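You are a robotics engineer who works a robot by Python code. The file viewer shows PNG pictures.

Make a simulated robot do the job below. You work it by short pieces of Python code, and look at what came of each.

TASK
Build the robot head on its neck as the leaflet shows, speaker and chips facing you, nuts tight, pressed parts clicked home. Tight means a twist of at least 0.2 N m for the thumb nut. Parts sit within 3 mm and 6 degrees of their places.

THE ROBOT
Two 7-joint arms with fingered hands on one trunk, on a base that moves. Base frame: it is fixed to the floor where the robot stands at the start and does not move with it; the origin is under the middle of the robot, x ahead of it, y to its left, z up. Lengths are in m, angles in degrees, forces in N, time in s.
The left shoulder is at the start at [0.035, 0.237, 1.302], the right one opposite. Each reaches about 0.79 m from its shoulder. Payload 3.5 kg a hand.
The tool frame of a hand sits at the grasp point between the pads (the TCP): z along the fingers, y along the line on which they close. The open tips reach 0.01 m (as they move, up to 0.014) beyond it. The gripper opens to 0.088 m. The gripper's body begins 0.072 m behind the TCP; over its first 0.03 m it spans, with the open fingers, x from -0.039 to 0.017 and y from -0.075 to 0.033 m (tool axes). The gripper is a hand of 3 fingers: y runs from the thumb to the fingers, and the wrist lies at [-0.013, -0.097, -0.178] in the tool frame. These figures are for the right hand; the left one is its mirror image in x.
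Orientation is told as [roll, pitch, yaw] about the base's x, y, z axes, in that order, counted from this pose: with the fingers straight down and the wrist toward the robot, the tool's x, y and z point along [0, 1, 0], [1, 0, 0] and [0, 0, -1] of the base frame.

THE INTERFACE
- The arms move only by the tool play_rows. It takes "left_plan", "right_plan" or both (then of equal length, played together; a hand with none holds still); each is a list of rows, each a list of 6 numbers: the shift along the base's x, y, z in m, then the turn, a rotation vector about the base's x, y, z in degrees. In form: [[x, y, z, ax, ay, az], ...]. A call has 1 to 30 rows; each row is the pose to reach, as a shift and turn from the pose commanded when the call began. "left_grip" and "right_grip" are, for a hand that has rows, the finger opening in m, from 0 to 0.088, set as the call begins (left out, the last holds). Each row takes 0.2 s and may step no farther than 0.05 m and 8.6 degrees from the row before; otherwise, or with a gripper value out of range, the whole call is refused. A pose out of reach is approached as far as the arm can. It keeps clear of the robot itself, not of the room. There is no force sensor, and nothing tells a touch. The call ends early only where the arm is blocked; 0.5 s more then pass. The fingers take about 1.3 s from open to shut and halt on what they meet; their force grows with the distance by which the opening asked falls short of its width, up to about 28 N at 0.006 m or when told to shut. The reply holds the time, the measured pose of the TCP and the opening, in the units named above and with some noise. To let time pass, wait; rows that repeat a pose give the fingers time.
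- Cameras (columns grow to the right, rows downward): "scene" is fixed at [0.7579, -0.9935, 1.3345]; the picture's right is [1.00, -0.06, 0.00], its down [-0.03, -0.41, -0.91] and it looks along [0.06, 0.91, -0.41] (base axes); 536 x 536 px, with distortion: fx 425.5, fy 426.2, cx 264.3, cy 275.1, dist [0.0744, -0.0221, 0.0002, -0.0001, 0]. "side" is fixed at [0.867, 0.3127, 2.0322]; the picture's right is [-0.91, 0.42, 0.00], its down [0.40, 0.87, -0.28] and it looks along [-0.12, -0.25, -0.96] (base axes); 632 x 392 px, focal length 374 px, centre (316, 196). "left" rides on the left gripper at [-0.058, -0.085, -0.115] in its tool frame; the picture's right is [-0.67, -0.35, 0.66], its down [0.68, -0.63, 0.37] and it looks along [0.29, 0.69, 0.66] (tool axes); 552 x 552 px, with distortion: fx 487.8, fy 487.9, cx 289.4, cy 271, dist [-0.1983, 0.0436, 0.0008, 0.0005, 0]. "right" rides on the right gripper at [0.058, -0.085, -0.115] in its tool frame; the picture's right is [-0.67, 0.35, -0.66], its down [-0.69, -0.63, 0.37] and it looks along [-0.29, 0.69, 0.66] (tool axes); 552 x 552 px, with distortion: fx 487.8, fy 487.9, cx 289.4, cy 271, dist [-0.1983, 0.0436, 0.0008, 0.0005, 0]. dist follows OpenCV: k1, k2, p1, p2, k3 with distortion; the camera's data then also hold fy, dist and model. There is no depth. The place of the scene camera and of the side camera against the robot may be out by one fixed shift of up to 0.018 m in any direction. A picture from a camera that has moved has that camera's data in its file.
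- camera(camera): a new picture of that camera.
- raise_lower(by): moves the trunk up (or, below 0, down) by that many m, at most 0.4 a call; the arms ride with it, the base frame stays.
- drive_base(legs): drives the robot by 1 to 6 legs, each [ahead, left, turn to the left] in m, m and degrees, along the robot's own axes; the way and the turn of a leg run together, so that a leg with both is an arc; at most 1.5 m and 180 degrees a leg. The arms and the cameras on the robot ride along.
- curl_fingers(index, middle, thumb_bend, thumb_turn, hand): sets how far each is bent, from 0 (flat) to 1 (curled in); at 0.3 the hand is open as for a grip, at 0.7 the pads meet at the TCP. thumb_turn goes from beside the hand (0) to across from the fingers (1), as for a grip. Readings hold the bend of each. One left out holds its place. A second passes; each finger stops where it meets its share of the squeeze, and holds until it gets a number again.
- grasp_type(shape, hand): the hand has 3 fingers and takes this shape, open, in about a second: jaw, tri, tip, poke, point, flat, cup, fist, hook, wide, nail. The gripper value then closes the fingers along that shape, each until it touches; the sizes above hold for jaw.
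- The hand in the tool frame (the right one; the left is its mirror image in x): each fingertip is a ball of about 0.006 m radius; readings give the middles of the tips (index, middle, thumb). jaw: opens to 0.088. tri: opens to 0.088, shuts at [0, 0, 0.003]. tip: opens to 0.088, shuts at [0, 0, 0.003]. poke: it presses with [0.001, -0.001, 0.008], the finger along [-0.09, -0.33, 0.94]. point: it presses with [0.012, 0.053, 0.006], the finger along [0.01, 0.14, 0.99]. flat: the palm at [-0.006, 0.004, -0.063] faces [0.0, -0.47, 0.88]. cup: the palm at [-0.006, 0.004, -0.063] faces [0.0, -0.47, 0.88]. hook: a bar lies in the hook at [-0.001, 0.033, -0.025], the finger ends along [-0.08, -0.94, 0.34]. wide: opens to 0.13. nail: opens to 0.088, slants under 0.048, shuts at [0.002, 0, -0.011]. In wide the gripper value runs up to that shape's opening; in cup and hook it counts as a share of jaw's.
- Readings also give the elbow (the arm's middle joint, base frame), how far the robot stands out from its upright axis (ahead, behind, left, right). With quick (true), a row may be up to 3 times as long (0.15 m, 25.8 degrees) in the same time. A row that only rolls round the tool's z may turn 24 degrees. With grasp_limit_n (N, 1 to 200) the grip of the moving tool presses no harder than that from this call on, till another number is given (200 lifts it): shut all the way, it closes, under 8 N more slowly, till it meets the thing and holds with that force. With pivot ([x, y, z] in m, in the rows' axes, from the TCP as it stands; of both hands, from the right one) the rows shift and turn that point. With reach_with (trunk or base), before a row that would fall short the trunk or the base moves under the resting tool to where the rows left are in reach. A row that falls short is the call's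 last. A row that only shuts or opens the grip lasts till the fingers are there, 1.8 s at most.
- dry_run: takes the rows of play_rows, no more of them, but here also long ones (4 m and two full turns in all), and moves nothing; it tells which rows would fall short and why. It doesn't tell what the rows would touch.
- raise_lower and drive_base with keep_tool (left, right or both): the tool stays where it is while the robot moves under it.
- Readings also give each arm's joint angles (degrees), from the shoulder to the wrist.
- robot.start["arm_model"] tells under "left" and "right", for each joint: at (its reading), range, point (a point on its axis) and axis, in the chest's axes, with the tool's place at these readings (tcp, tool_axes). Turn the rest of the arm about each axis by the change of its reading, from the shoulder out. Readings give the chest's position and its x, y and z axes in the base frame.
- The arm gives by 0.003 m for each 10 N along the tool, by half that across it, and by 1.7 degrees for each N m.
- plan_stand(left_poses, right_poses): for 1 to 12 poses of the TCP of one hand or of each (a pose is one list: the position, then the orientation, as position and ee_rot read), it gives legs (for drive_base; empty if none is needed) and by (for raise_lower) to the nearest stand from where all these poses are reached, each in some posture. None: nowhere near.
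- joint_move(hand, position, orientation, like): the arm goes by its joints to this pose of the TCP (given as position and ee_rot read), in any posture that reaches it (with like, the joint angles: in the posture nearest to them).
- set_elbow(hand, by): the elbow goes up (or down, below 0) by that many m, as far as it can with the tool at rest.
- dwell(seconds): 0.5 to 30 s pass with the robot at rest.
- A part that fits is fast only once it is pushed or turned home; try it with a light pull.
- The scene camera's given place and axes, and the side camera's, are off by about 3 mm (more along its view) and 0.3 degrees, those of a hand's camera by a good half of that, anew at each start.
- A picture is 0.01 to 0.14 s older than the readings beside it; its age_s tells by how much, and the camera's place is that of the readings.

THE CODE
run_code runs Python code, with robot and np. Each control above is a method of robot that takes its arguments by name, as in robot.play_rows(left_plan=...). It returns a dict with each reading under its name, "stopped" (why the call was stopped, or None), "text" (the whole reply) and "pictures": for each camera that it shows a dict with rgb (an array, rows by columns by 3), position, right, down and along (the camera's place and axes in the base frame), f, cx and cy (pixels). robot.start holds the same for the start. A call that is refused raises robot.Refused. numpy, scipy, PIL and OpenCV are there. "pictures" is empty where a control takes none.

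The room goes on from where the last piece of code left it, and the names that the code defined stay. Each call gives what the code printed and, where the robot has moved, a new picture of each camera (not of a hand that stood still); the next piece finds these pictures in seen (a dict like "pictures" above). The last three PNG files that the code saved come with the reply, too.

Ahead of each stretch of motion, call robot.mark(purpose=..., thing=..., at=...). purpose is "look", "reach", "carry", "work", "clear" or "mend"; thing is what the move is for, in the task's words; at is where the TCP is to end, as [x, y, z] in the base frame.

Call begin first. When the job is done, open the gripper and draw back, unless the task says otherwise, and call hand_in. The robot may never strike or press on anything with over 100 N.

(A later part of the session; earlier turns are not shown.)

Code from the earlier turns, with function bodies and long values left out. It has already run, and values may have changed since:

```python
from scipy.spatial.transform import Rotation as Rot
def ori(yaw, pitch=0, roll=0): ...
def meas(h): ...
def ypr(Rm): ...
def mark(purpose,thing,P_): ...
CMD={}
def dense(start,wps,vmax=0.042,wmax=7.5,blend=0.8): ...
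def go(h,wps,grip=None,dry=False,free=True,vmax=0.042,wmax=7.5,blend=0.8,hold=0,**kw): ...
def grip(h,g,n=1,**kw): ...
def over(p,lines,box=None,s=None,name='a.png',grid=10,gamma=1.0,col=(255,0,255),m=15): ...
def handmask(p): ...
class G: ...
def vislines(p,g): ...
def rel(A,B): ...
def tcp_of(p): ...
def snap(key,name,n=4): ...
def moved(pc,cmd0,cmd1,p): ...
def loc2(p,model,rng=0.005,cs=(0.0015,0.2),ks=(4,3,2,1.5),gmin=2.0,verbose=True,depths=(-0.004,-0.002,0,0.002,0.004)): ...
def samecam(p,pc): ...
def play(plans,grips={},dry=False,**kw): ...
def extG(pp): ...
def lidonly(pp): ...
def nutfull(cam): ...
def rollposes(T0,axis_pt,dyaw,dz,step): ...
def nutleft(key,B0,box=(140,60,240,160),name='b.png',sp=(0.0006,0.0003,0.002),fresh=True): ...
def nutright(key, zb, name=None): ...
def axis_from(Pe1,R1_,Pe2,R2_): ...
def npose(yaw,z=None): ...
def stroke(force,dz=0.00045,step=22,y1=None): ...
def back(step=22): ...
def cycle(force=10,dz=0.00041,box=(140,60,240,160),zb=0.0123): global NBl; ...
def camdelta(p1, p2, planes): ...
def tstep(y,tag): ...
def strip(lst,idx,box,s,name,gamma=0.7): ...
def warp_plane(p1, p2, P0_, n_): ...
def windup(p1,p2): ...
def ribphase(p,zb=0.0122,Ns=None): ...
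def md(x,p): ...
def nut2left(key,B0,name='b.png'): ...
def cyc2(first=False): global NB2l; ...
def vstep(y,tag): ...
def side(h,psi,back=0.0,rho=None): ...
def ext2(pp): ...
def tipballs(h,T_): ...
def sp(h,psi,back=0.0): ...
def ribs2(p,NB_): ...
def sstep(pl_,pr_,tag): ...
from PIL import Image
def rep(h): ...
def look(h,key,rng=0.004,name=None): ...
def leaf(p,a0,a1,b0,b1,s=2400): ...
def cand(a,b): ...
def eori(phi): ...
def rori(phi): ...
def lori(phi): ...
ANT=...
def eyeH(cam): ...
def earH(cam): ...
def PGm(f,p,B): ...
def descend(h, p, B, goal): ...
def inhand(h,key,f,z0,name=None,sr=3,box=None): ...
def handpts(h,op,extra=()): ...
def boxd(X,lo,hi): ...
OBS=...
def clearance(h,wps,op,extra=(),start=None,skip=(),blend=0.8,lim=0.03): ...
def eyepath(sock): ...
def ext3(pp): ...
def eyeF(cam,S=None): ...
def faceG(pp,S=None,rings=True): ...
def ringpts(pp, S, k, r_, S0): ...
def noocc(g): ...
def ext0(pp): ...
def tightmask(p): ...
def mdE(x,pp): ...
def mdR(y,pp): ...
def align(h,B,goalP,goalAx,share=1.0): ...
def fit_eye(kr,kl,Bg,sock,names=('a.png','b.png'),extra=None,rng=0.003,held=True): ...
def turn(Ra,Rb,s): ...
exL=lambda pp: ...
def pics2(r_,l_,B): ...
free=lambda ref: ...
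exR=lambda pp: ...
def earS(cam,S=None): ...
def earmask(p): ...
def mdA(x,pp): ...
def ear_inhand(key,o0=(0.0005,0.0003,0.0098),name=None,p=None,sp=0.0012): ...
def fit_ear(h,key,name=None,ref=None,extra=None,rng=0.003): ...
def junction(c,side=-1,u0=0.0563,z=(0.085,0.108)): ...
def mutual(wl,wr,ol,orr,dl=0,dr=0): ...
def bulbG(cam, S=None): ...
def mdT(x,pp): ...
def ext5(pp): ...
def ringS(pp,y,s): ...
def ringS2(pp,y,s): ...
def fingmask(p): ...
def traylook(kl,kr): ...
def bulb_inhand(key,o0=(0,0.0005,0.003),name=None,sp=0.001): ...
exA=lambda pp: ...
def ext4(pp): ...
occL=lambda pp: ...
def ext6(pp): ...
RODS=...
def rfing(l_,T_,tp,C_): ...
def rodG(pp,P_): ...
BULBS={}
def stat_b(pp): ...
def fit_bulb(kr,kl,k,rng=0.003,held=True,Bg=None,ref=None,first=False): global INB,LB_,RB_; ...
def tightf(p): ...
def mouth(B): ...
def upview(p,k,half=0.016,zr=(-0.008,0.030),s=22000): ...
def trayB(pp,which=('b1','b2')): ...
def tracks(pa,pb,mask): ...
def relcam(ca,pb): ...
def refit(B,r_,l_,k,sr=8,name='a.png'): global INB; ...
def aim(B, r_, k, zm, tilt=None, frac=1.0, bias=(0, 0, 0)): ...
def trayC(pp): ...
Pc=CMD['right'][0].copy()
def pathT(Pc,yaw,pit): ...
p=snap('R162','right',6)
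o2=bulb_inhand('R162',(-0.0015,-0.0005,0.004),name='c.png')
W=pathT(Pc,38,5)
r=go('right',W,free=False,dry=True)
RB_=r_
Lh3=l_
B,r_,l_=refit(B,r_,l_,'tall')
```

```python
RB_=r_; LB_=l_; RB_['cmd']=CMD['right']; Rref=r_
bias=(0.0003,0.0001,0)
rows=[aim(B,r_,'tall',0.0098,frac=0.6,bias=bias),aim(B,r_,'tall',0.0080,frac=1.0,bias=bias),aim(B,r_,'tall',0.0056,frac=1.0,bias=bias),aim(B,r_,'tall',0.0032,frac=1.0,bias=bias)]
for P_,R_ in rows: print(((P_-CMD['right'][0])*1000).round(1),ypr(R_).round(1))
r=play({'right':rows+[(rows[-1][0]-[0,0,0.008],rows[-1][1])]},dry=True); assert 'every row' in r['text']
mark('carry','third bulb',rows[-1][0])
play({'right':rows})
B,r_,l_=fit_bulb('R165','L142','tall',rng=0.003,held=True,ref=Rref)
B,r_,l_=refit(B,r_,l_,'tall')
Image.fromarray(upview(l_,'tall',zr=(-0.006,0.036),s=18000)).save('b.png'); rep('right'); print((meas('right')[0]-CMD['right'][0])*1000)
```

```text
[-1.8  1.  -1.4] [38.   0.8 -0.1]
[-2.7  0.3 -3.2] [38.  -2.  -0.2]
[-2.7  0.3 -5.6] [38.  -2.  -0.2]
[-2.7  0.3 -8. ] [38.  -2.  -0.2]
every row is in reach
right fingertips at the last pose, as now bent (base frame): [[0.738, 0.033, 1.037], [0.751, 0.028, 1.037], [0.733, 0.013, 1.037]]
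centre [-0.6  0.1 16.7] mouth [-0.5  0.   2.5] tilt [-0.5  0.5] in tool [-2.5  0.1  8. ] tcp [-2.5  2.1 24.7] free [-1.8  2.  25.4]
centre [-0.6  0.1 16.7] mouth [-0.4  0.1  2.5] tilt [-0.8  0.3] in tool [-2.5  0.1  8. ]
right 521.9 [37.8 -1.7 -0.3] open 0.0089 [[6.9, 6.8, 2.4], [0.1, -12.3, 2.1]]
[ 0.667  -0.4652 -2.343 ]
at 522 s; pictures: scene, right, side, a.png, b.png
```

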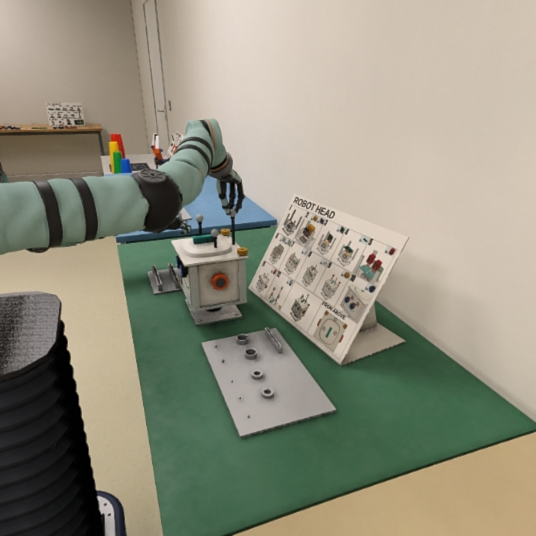

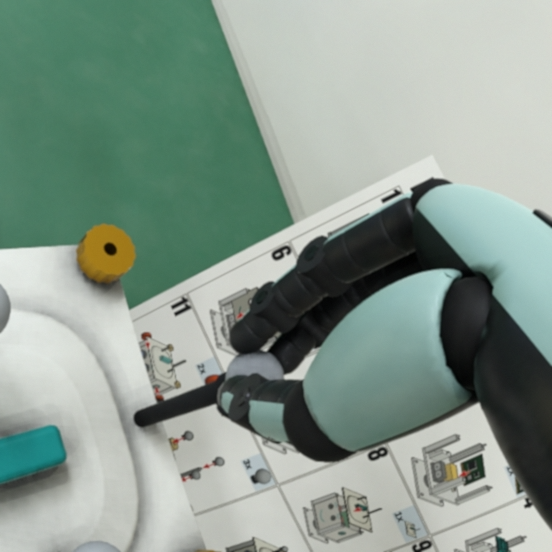

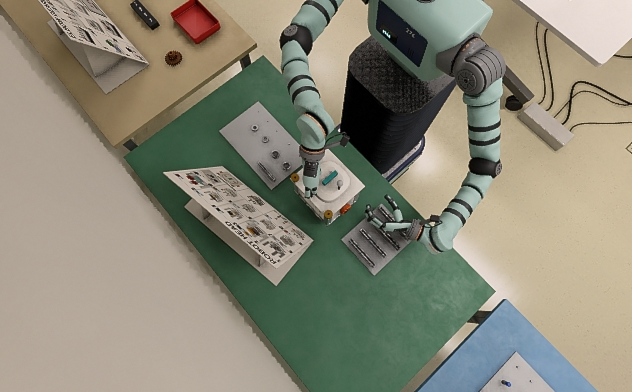

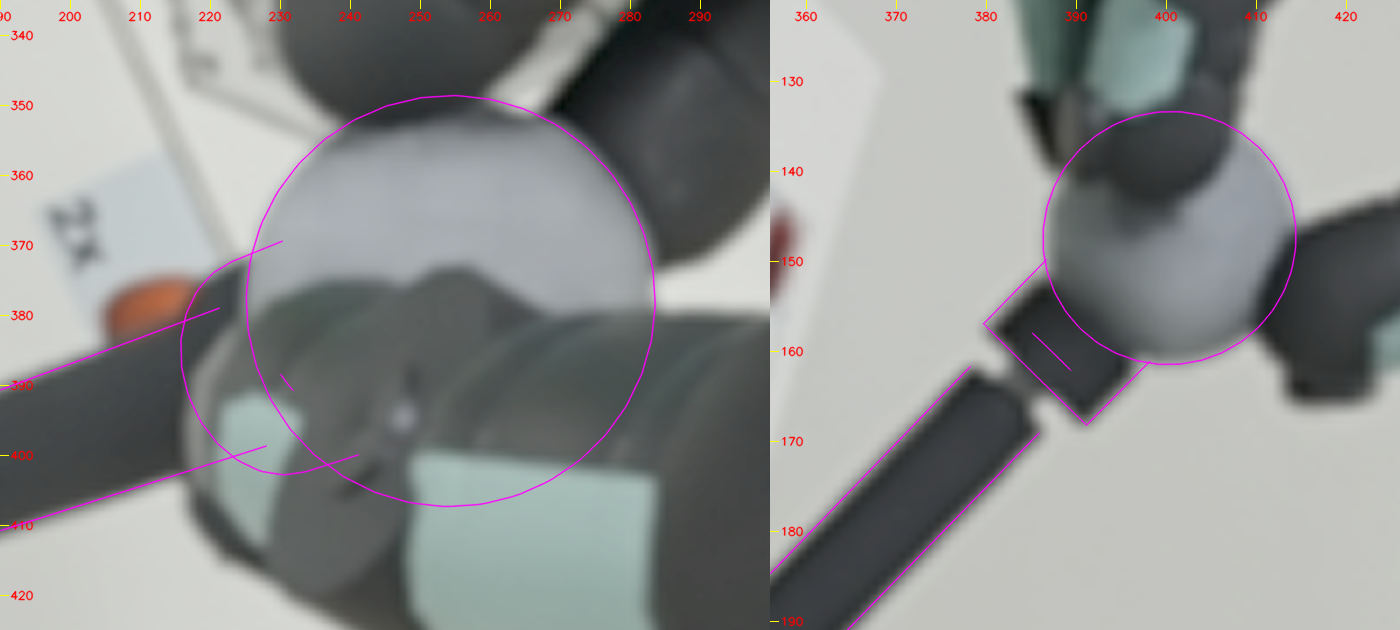

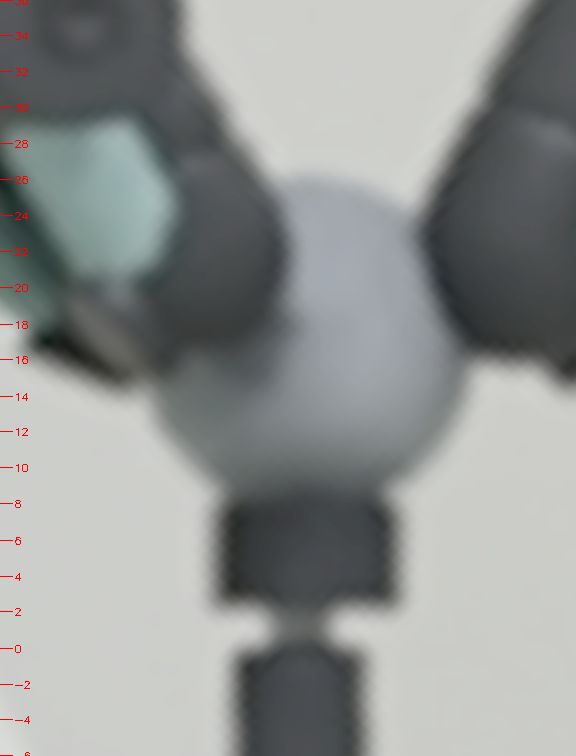

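```python
RB_=r_; LB_=l_; RB_['cmd']=CMD['right']; Rref=r_; Lon3=l_
Pc,Rc=CMD['right']; Pc=Pc.copy()
mark('work','third bulb',Pc-[0,0,0.007])
play({'right':[(Pc-[0,0,z],Rc) for z in(0.0015,0.003,0.0045,0.006,0.007)]},{'right':0.0},grasp_limit_n=13)
B,r_,l_=fit_bulb('R166','L143','tall',rng=0.003,held=True,ref=Rref)
B,r_,l_=refit(B,r_,l_,'tall'); Lpr3=l_
Image.fromarray(np.hstack([upview(q,'tall',zr=(-0.006,0.030),s=18000) for q in(Lon3,l_)])).save('b.png'); rep('right'); print((meas('right')[0]-CMD['right'][0])*1000)
```

```text
centre [ 1.4 -2.4 15.3] mouth [ 2.2 -3.3  1.1] tilt [-3.   3.5] in tool [-5.8  0.5  7.7] tcp [-2.8  1.9 22.8] free [-2.5  2.1 17.7]
centre [ 1.5 -2.5 15.4] mouth [ 3.8 -5.7  1.8] tilt [-9.5 13.3] in tool [-5.9  0.6  7.6]
right 523.0 [37.8 -1.9 -0.2] open 0.0082 [[6.5, 4.9, 3.1], [-0.6, -10.0, 2.2]]
[ 0.2444 -0.1314  4.357 ]
at 523 s; pictures: scene, side, a.png, b.png
```

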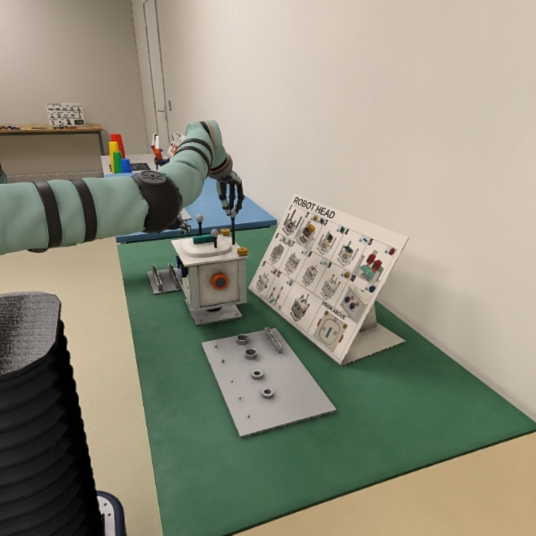

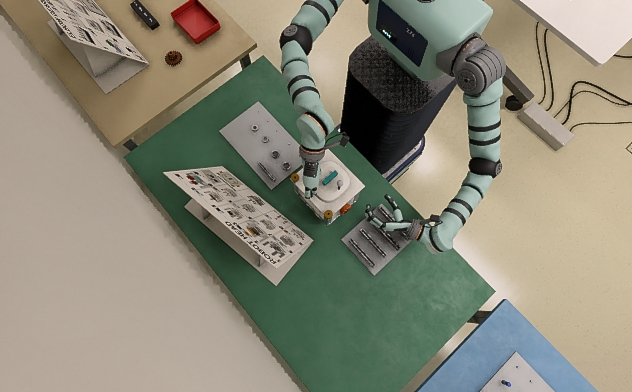

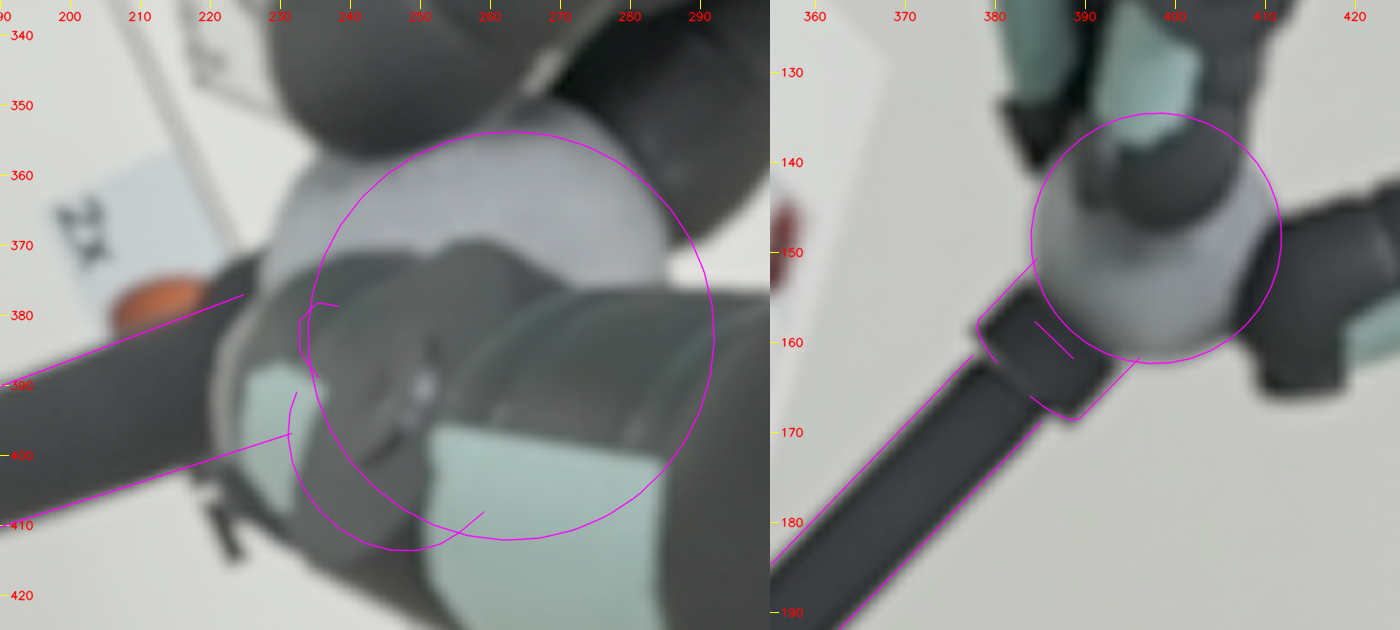

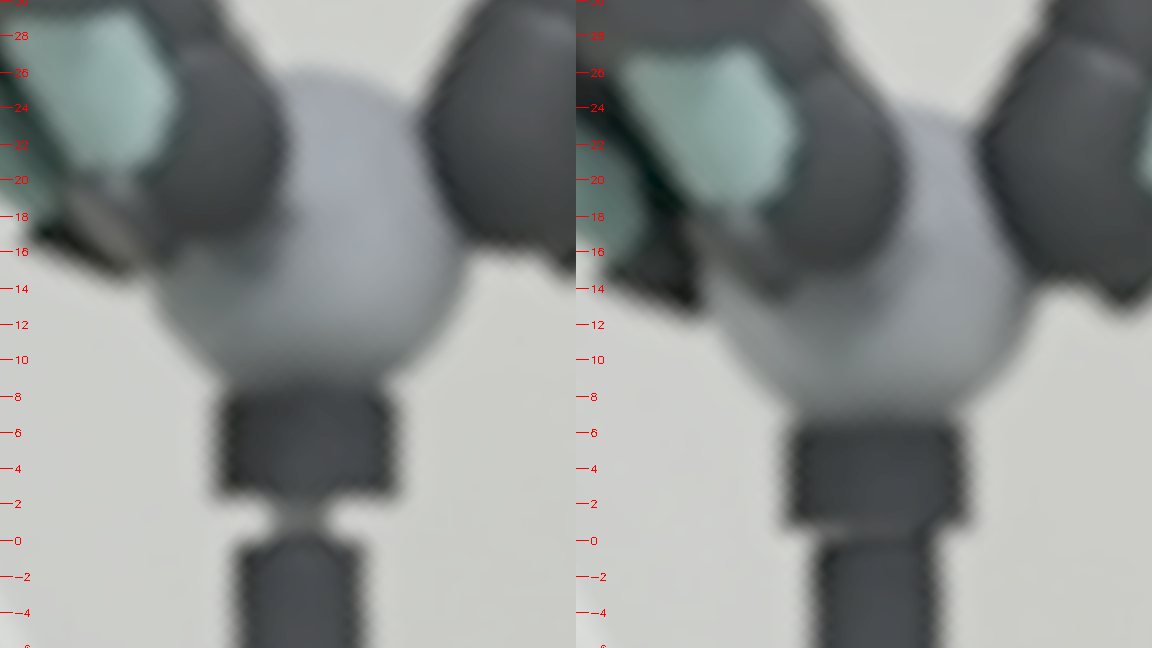

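```python
def fit_on(kr,kl,k,ref=None):
    # bulb known to be on its pin: localise both cameras, read the hand's place and the bulb's height
    global RB_,LB_
    pr=snap(kr,'right',8); pl=snap(kl,'left',8); pr['hm']=earmask(pr)|fingmask(pr)
    B=(RODS[k]+np.array([0,0.0002,0.0150]),np.eye(3))
    r_=moved(RB_,RB_['cmd'],CMD['right'],pr); l_=samecam(pl,LB_)
    st=lambda pp:ext6(pp)+sum([PGm(bulbG,pp,b) for kk,b in BULBS.items() if kk!=k],G())+PGm(bulbG,pp,B).only_occ()
    r_=loc2(r_,st,0.004,verbose=False); r_['cmd']=CMD['right']
    l_['hm']=handmask(l_)|rfing(l_,tcp_of(r_),pr['tips'],B[0]); l_=loc2(l_,st,0.003,verbose=False)
    fr=((tcp_of(ref)[0]+CMD['right'][0]-ref['cmd'][0]-RODS[k])*1000).round(1) if ref else ''
    print('tcp',((tcp_of(r_)[0]-RODS[k])*1000).round(1),'free',fr,'ball in tool',(rel(tcp_of(r_),B)[0]*1000).round(1),'reading-cmd',((meas('right')[0]-CMD['right'][0])*1000).round(1))
    RB_=r_; LB_=l_
    return r_,l_
RB_=r_; RB_['cmd']=CMD['right']
play({'right':[(Pc-[0,0,z],Rc) for z in(0.0083,0.0095)]},{'right':0.0},grasp_limit_n=13)
r_,l_=fit_on('R167','L144','tall',Rref); Lpr3b=l_
Image.fromarray(np.hstack([upview(q,'tall',zr=(-0.006,0.030),s=20000) for q in(Lpr3,l_)])).save('b.png'); rep('right')
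```

```text
tcp [-2.8  1.8 22.6] free [-2.5  2.1 15.2] ball in tool [-2.8  1.   7.7] reading-cmd [ 0.2 -0.1  6.7]
right 523.5 [37.8 -2.  -0.3] open 0.0081 [[6.5, 4.9, 3.1], [-0.6, -10.0, 2.2]]
at 524 s; pictures: scene, side, b.png
```

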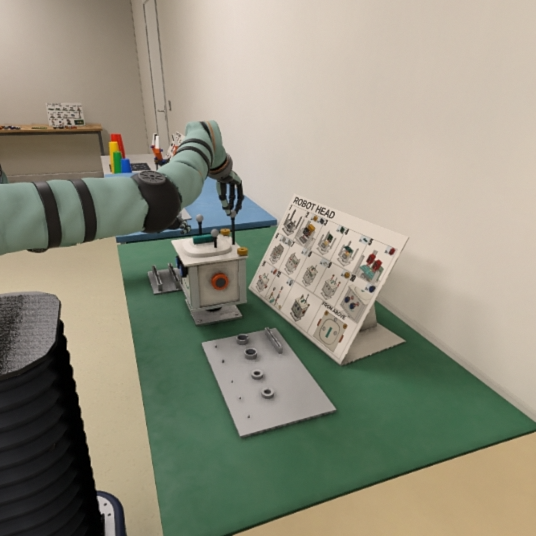

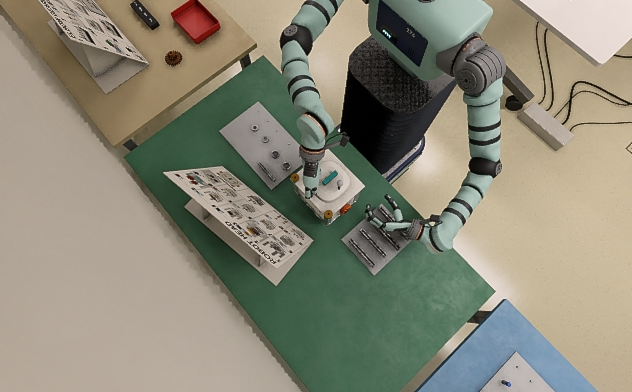

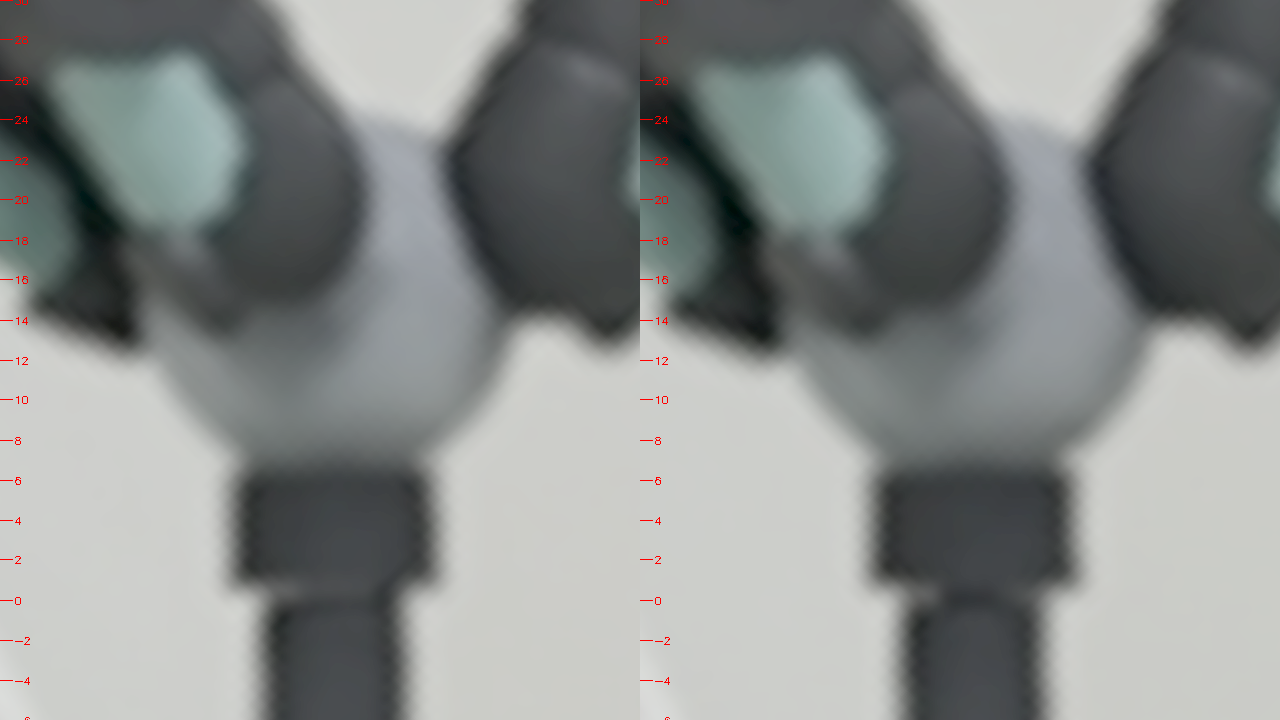

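```python
mark('work','third bulb',Pc+[0,0,0.0004])
play({'right':[(Pc-[0,0,z],Rc) for z in(0.006,0.003,0.001,-0.0004)]},{'right':0.0},grasp_limit_n=13)
r_,l_=fit_on('R168','L145','tall',Rref); Lpu3=l_
Image.fromarray(np.hstack([upview(q,'tall',zr=(-0.006,0.030),s=20000) for q in(Lpr3b,l_)])).save('b.png'); rep('right')
```

```text
tcp [-2.5  1.9 24. ] free [-2.5  2.1 25.1] ball in tool [-2.7  0.7  9.1] reading-cmd [ 0.8 -0.5 -1.5]
right 524.7 [38.  -1.6 -0.2] open 0.0077 [[6.5, 4.9, 3.1], [-0.6, -10.0, 2.2]]
at 525 s; pictures: scene, side, b.png
```

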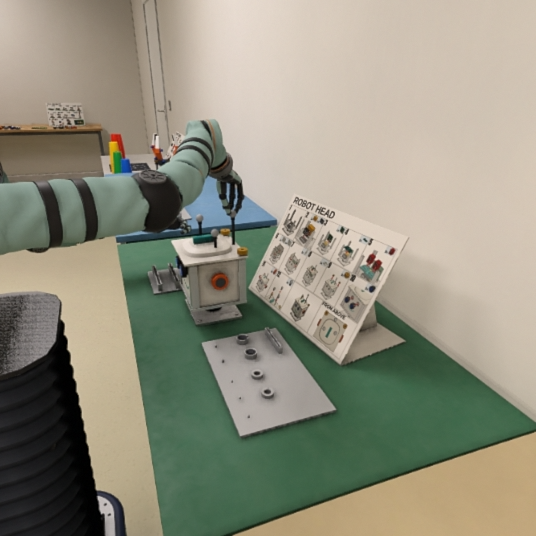

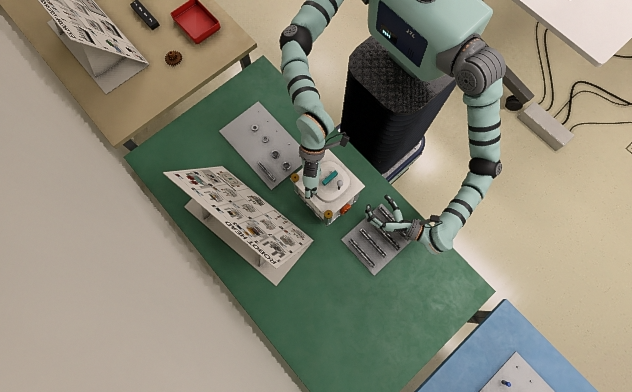

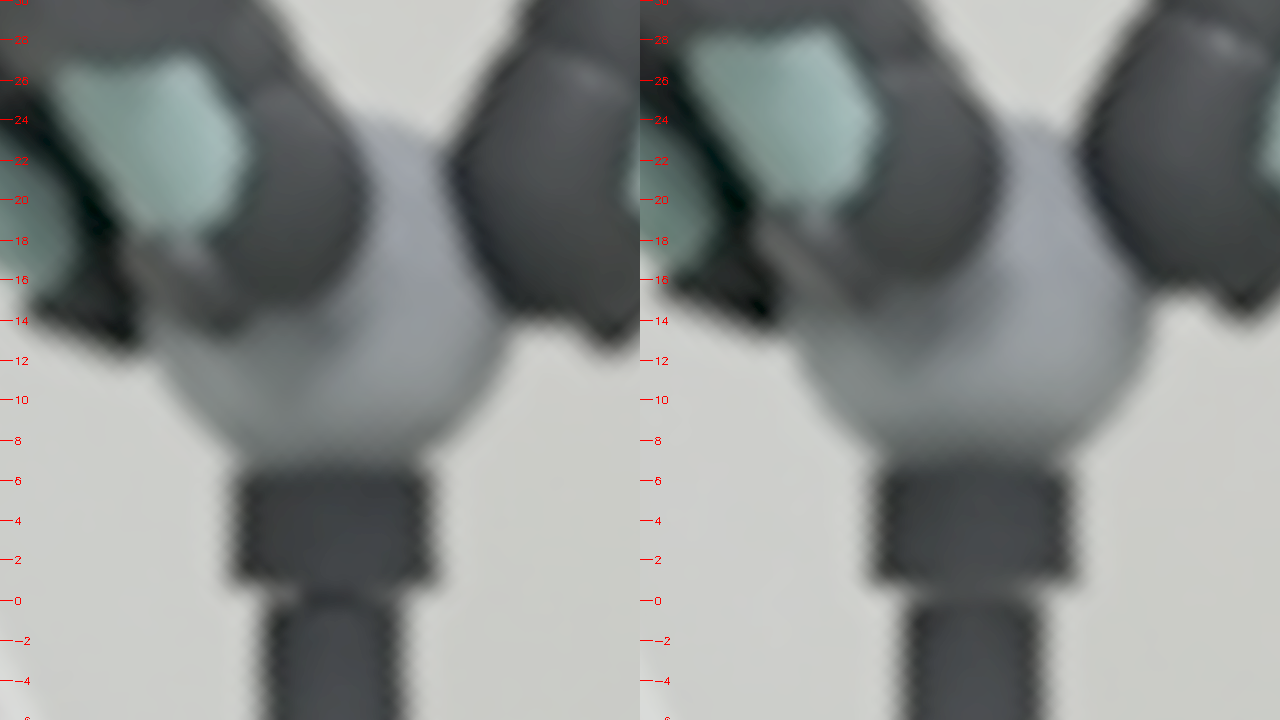

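```python
Bt=(RODS['tall']+np.array([0,0.0002,0.0150]),np.eye(3))
Pg=descend('right',r_,Bt,(-0.0008,0.0003,0.0022)); print((Pg-CMD['right'][0])*1000)
mark('work','third bulb',Pg)
Pn=CMD['right'][0].copy()
play({'right':[(Pn,Rc),(Pn,Rc),(Pn,Rc),(0.5*(Pn+Pg),Rc),(Pg,Rc)]},{'right':0.027},grasp_limit_n=5)
r_,l_=fit_on('R169','L146','tall'); rep('right'); Ropen=r_
Image.fromarray(np.hstack([upview(q,'tall',half=0.022,zr=(-0.006,0.030),s=15000) for q in(Lpu3,l_)])).save('b.png')
```

```text
[ 1.7292 -1.2363 -6.8201]
tcp [-1.7  0.3 19.6] free  ball in tool [-1.   1.2  4.7] reading-cmd [-1.4 -0.8  0.6]
right 526.8 [37.8 -1.7 -0.4] open 0.0283 [[6.9, 20.4, 2.3], [0.0, -19.9, 1.7]]
at 527 s; pictures: scene, right, side, b.png
```

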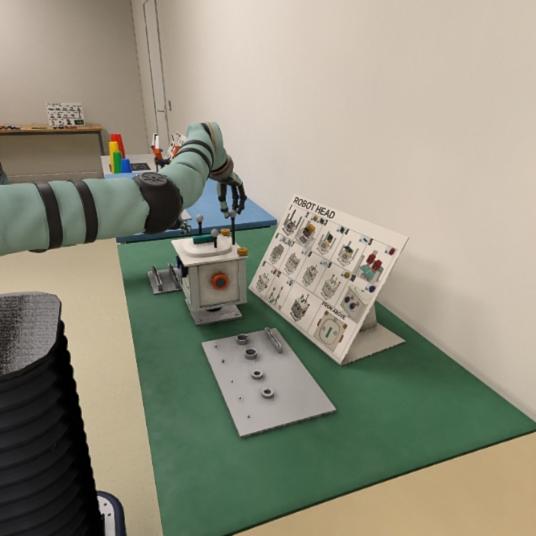

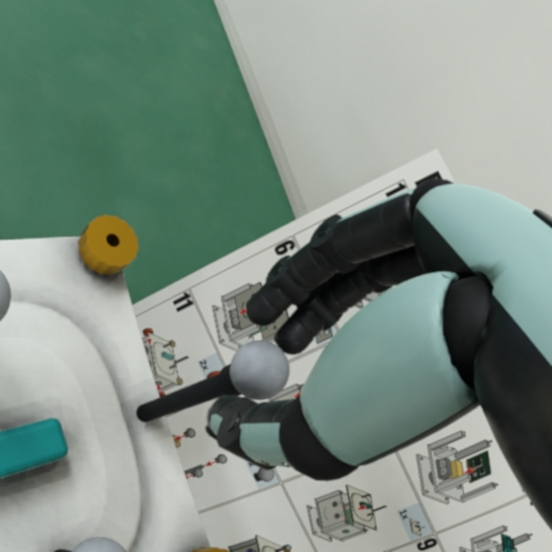

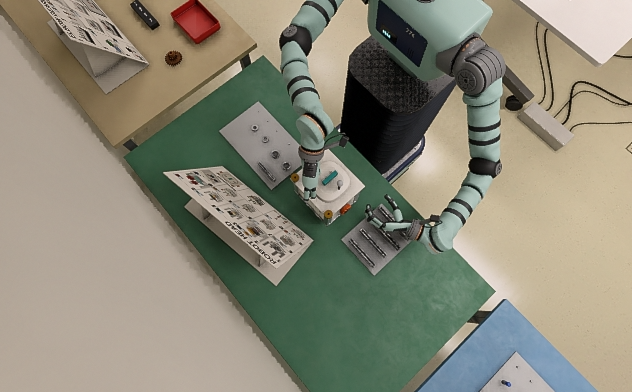

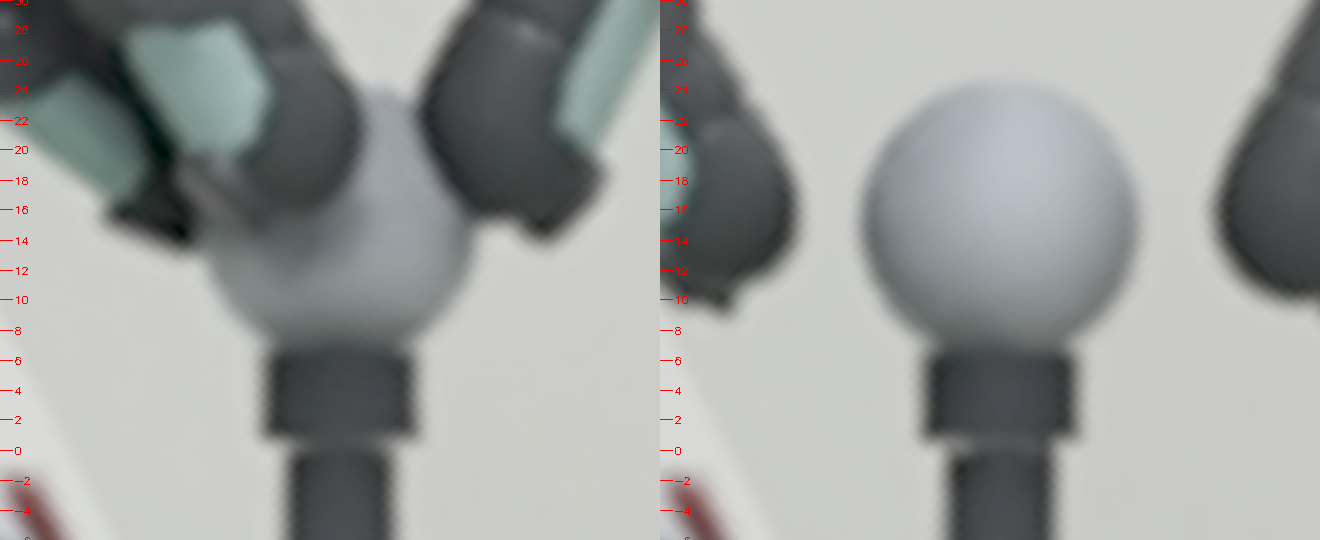

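```python
Pg2=Pg-np.array([0,0,0.0022])
play({'right':[(Pg2,Rc)]*2},{'right':0.0},grasp_limit_n=6)
grip('right',0.0,grasp_limit_n=6)
r_,l_=fit_on('R170','L147','tall',Ropen); Rref=r_; Lg=l_
play({'right':[(Pg2+[0,0,z],Rc) for z in(0.001,0.002,0.0026)]})
r_,l_=fit_on('R171','L148','tall',Rref); rep('right')
Image.fromarray(np.hstack([upview(q,'tall',zr=(-0.006,0.030),s=20000) for q in(Lg,l_)])).save('b.png')
```

```text
right open 0.0128 at [ 0.7169 -0.1888  1.0396] ypr [37.8 -1.7 -0.4] tips [[0.0069, 0.0116, 0.0034], [-0.0068, 0.0121, 0.003], [-0.0002, -0.0125, 0.0024]] t 528.4
tcp [-1.2 -0.2 17.5] free [-1.7  0.3 17.4] ball in tool [-0.4  1.2  2.5] reading-cmd [ 0.4 -0.7  0.6]
tcp [-1.2  0.  18.2] free [-1.2 -0.2 20.1] ball in tool [-0.5  1.   3.2] reading-cmd [ 1.5 -1.1 -1.2]
right 529.2 [37.8 -1.6 -0.4] open 0.0133 [[7.0, 11.0, 3.3], [-0.2, -12.5, 2.4]]
at 529 s; pictures: scene, right, side, b.png
```

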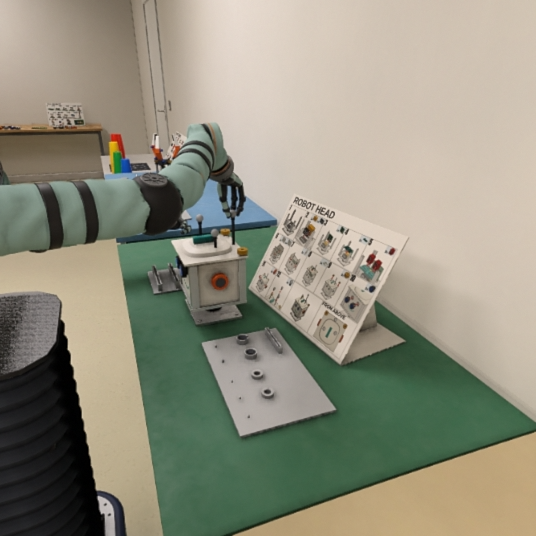

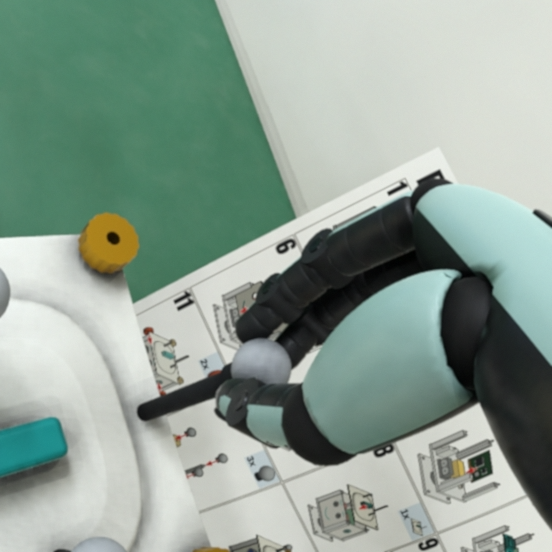

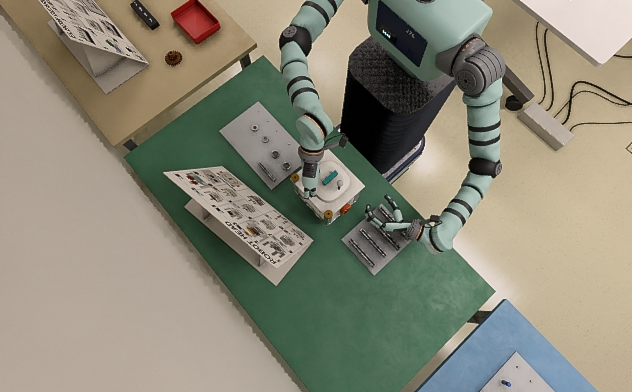

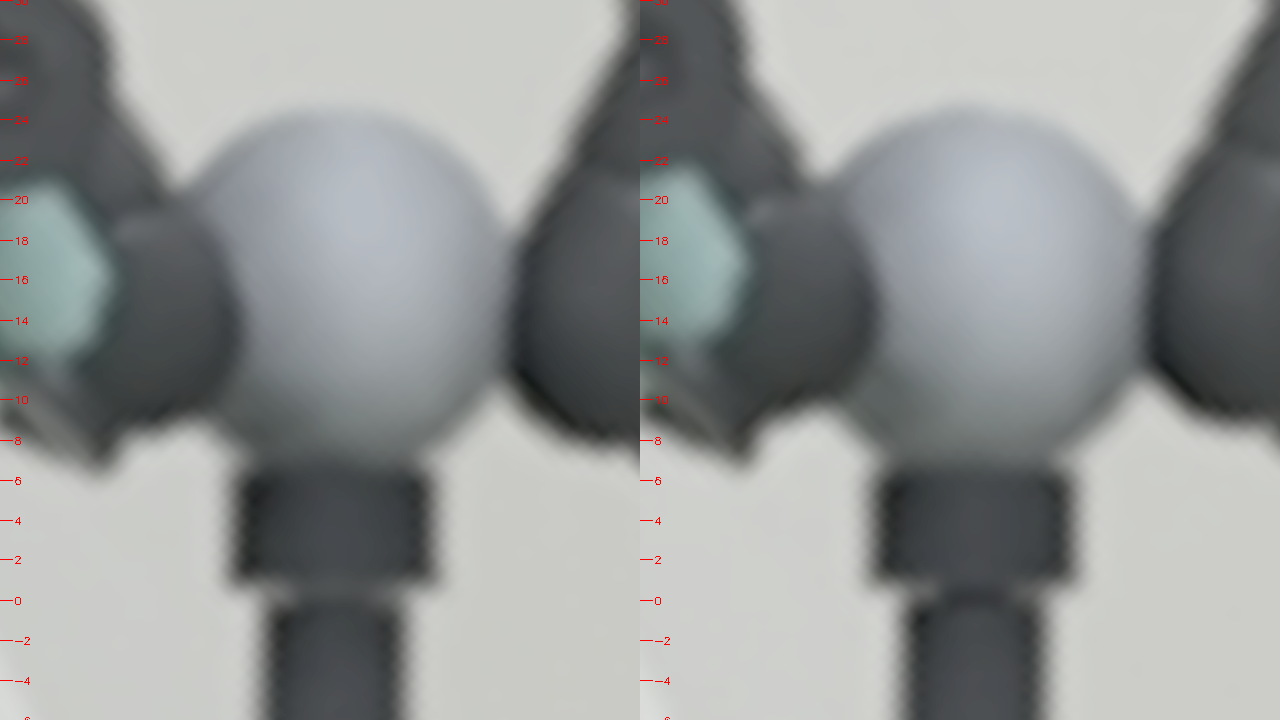

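```python
BULBS['tall']=Bt
OBS['bulb_tall']=(RODS['tall']+np.array([-0.0095,-0.0095,0.005]),RODS['tall']+np.array([0.0095,0.0095,0.025]))
Pn=Pg2+np.array([0,0,0.001])
Ba=BULBS['a2']
Pa=Ba[0]+np.array([-0.0005,0.0010,0.0])   # command minus seen place, as found here before
W=[(Pn+[0,0,0.024],Rc,0.013),(np.r_[Pa[:2]+[0.008,0.006],1.064],ori(39),0.025),(Pa+[0,0,0.022],ori(40),0.018),(Pa+[0,0,0.003],ori(40),0.010)]
clearance('right',W,0.028,start=(Pn,Rc),skip=())
sv=dict(OBS); 
r=go('right',W,free=False,dry=True); assert 'every row' in r['text']
# exact clearance to the three balls
ss,Zs=dense((Pn,Rc),W,0.042,7.5,0.8); A=handpts('right',0.028,())
for k,b in BULBS.items():
    ds=[(np.linalg.norm(z[:3]+A[:,:3]@Rot.from_quat(z[3:]).as_matrix().T-b[0],axis=1)-A[:,3]-0.0095).min() for z in Zs]
    print(k,(np.array(ds)[::len(ds)//14]*1000).round(1))
```

```text
right clearance {'tall': (0.01, 2, 0.0), 'bulb_tall': (0.001, 2, 0.06), 'bulb_a2': (-0.001, 2, 0.88), 'a2': (0.011, 2, 0.99), 'handle': (0.019, 0, 0.99), 'dome': (0.028, 2, 0.99)}
every row is in reach
right fingertips at the last pose, as now bent (base frame): [[0.7, -0.02, 1.007], [0.714, -0.027, 1.006], [0.693, -0.044, 1.008]]
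a2 [41.2 44.7 47.7 48.5 46.3 42.1 37.8 34.2 30.2 24.7 18.4 12.6  8.2  5.2  3.6]
a1 [60.8 62.3 64.  65.4 66.2 67.2 63.4 60.2 57.5 54.9 52.8 51.6 51.3 49.7 48.5]
tall [ 3.7  5.1  8.1  9.   8.5  9.2 13.5 19.6 24.5 26.9 23.9 21.6 20.3 19.8 20. ]
at 529 s; pictures: scene, side
```

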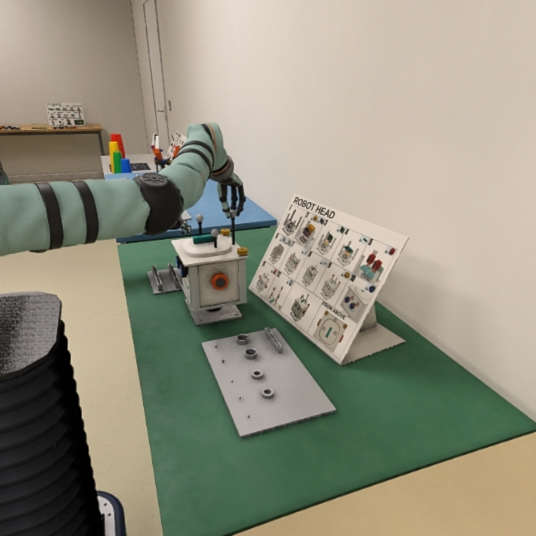

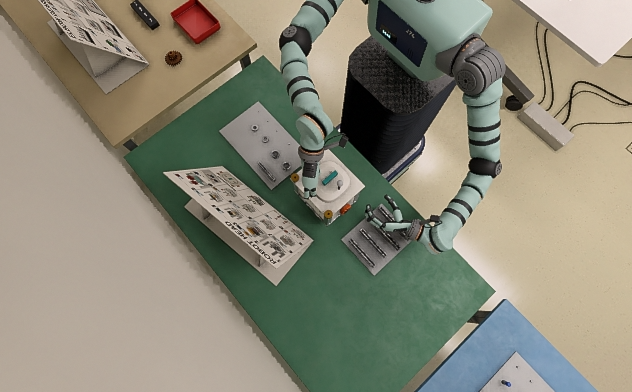

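```python
W=[(Pn+[0,0,0.030],Rc,0.013),(np.r_[Pa[:2]+[0.006,0.005],1.069],ori(39),0.025),(Pa+[0,0,0.022],ori(40),0.018),(Pa+[0,0,0.003],ori(40),0.010)]
mark('clear','third bulb',Pn)
play({'right':[(Pn,Rc)]*3},{'right':0.032},grasp_limit_n=6); rep('right')
mark('reach','first bulb',W[-1][0])
go('right',W,free=False)
r_,l_=fit_on('R172','L149','a2'); rep('right'); Ropen=r_
over(r_,vislines(r_,stat_b(r_)),name='a.png',gamma=0.7,box=(60,60,420,480),s=2.2)
Image.fromarray(np.hstack([upview(l_,k,half=0.014,zr=(-0.006,0.028),s=16000) for k in('a2','a1','tall')])).save('b.png')
```

```text
right 530.3 [37.8 -1.7 -0.4] open 0.0289 [[7.6, 21.0, 3.1], [0.2, -20.2, 1.9]]
right 11 rows; at [ 0.6601 -0.2287  1.0107] ypr [40.   0.  -0.1] err mm [-0.8  1.   0.6] open 0.0321 t 532.8
tcp [-1.1 -0.5 18.6] free  ball in tool [-0.1  1.3  3.6] reading-cmd [-0.8  1.   0.6]
right 532.8 [40.   0.  -0.1] open 0.0321 [[7.3, 21.4, 3.0], [0.0, -21.8, 2.3]]
at 533 s; pictures: scene, right, side, a.png, b.png
```

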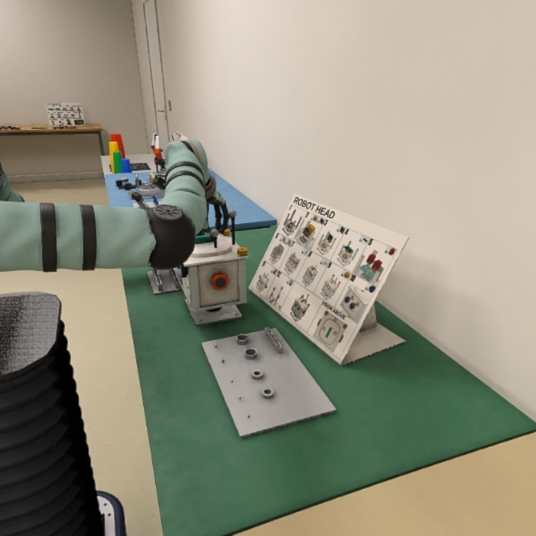

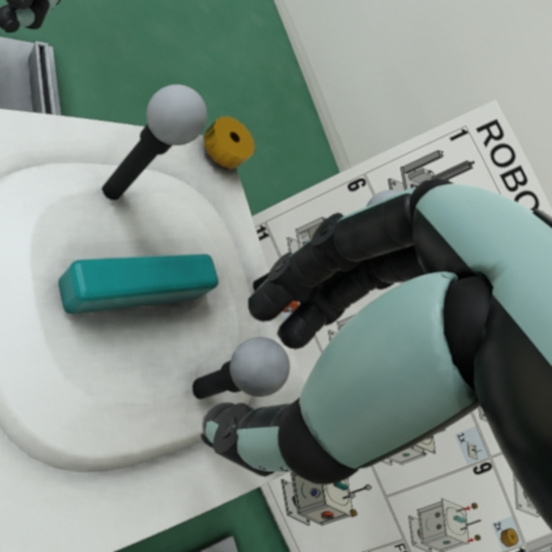

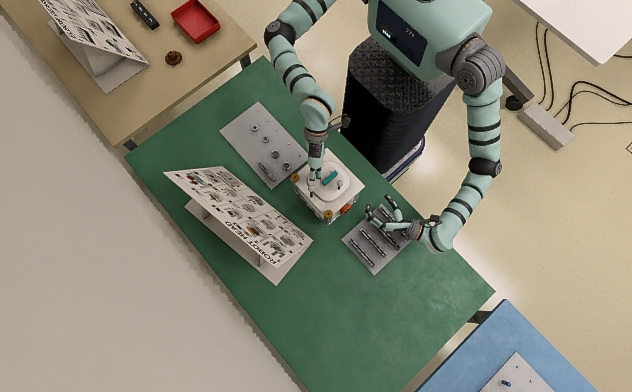

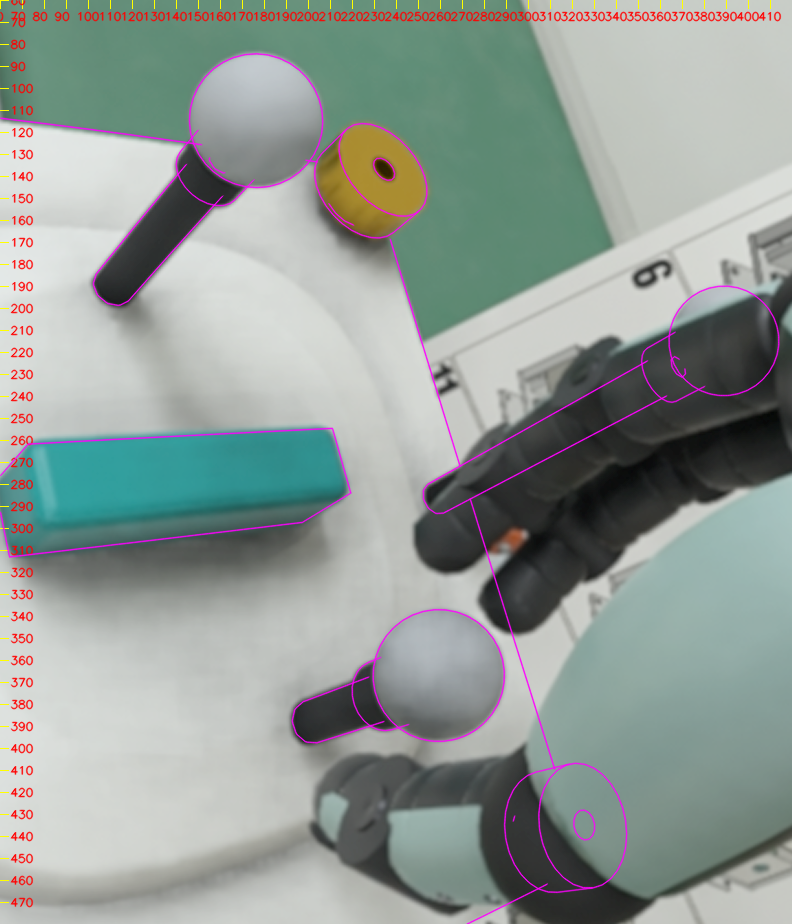

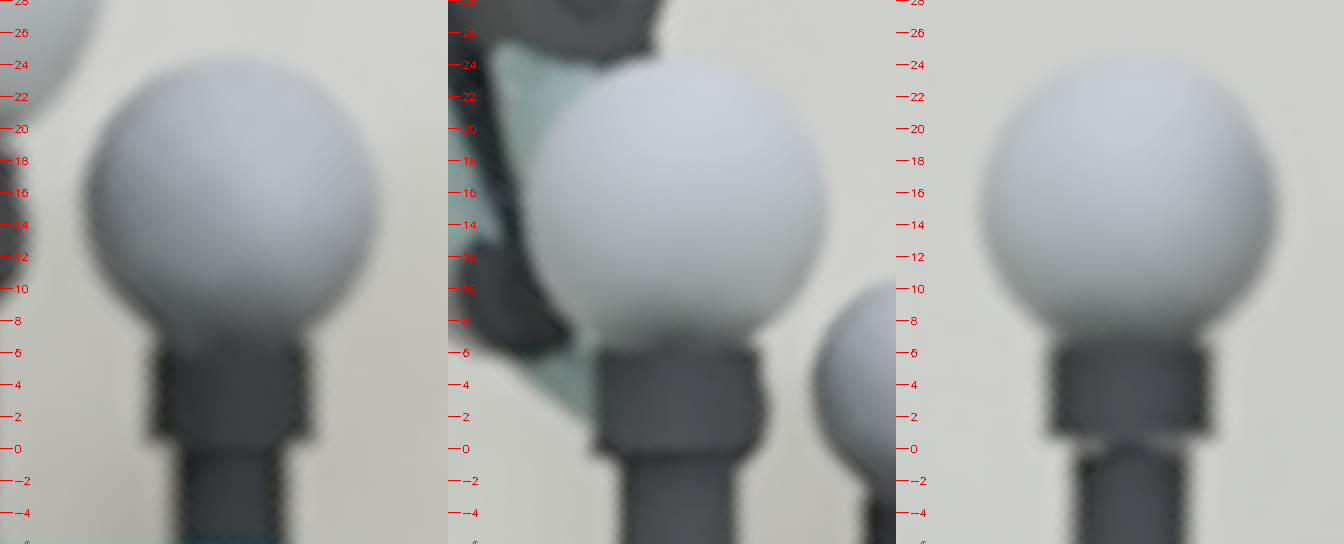

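```python
Pg2=CMD['right'][0]-np.array([0,0,0.001]); Rc=ori(40)
mark('work','first bulb',Pg2+[0,0,0.0026])
play({'right':[(Pg2,Rc)]*2},{'right':0.0},grasp_limit_n=6)
grip('right',0.0,grasp_limit_n=6)
r_,l_=fit_on('R173','L150','a2',Ropen); Rref=r_; Lg=l_
play({'right':[(Pg2+[0,0,z],Rc) for z in(0.001,0.002,0.0026)]})
r_,l_=fit_on('R174','L151','a2',Rref); rep('right')
Image.fromarray(np.hstack([upview(q,'a2',zr=(-0.006,0.030),s=20000) for q in(Lg,l_)])).save('b.png')
```

```text
right open 0.0118 at [ 0.6624 -0.2301  1.0092] ypr [40.   0.  -0.1] tips [[0.0076, 0.0101, 0.0038], [-0.0066, 0.0122, 0.0036], [-0.001, -0.0126, 0.0016]] t 534.6
tcp [-0.2 -0.9 17.4] free [-1.1 -0.5 17.6] ball in tool [0.7 0.9 2.4] reading-cmd [ 1.5 -0.5  0.1]
tcp [ 0.1 -0.7 18.2] free [-0.2 -0.9 20. ] ball in tool [0.8 0.5 3.2] reading-cmd [ 1.7 -1.  -0.6]
right 535.3 [40.   0.1 -0.1] open 0.0113 [[7.6, 10.1, 3.8], [0.1, -13.8, 1.8]]
at 535 s; pictures: scene, right, side, b.png
```

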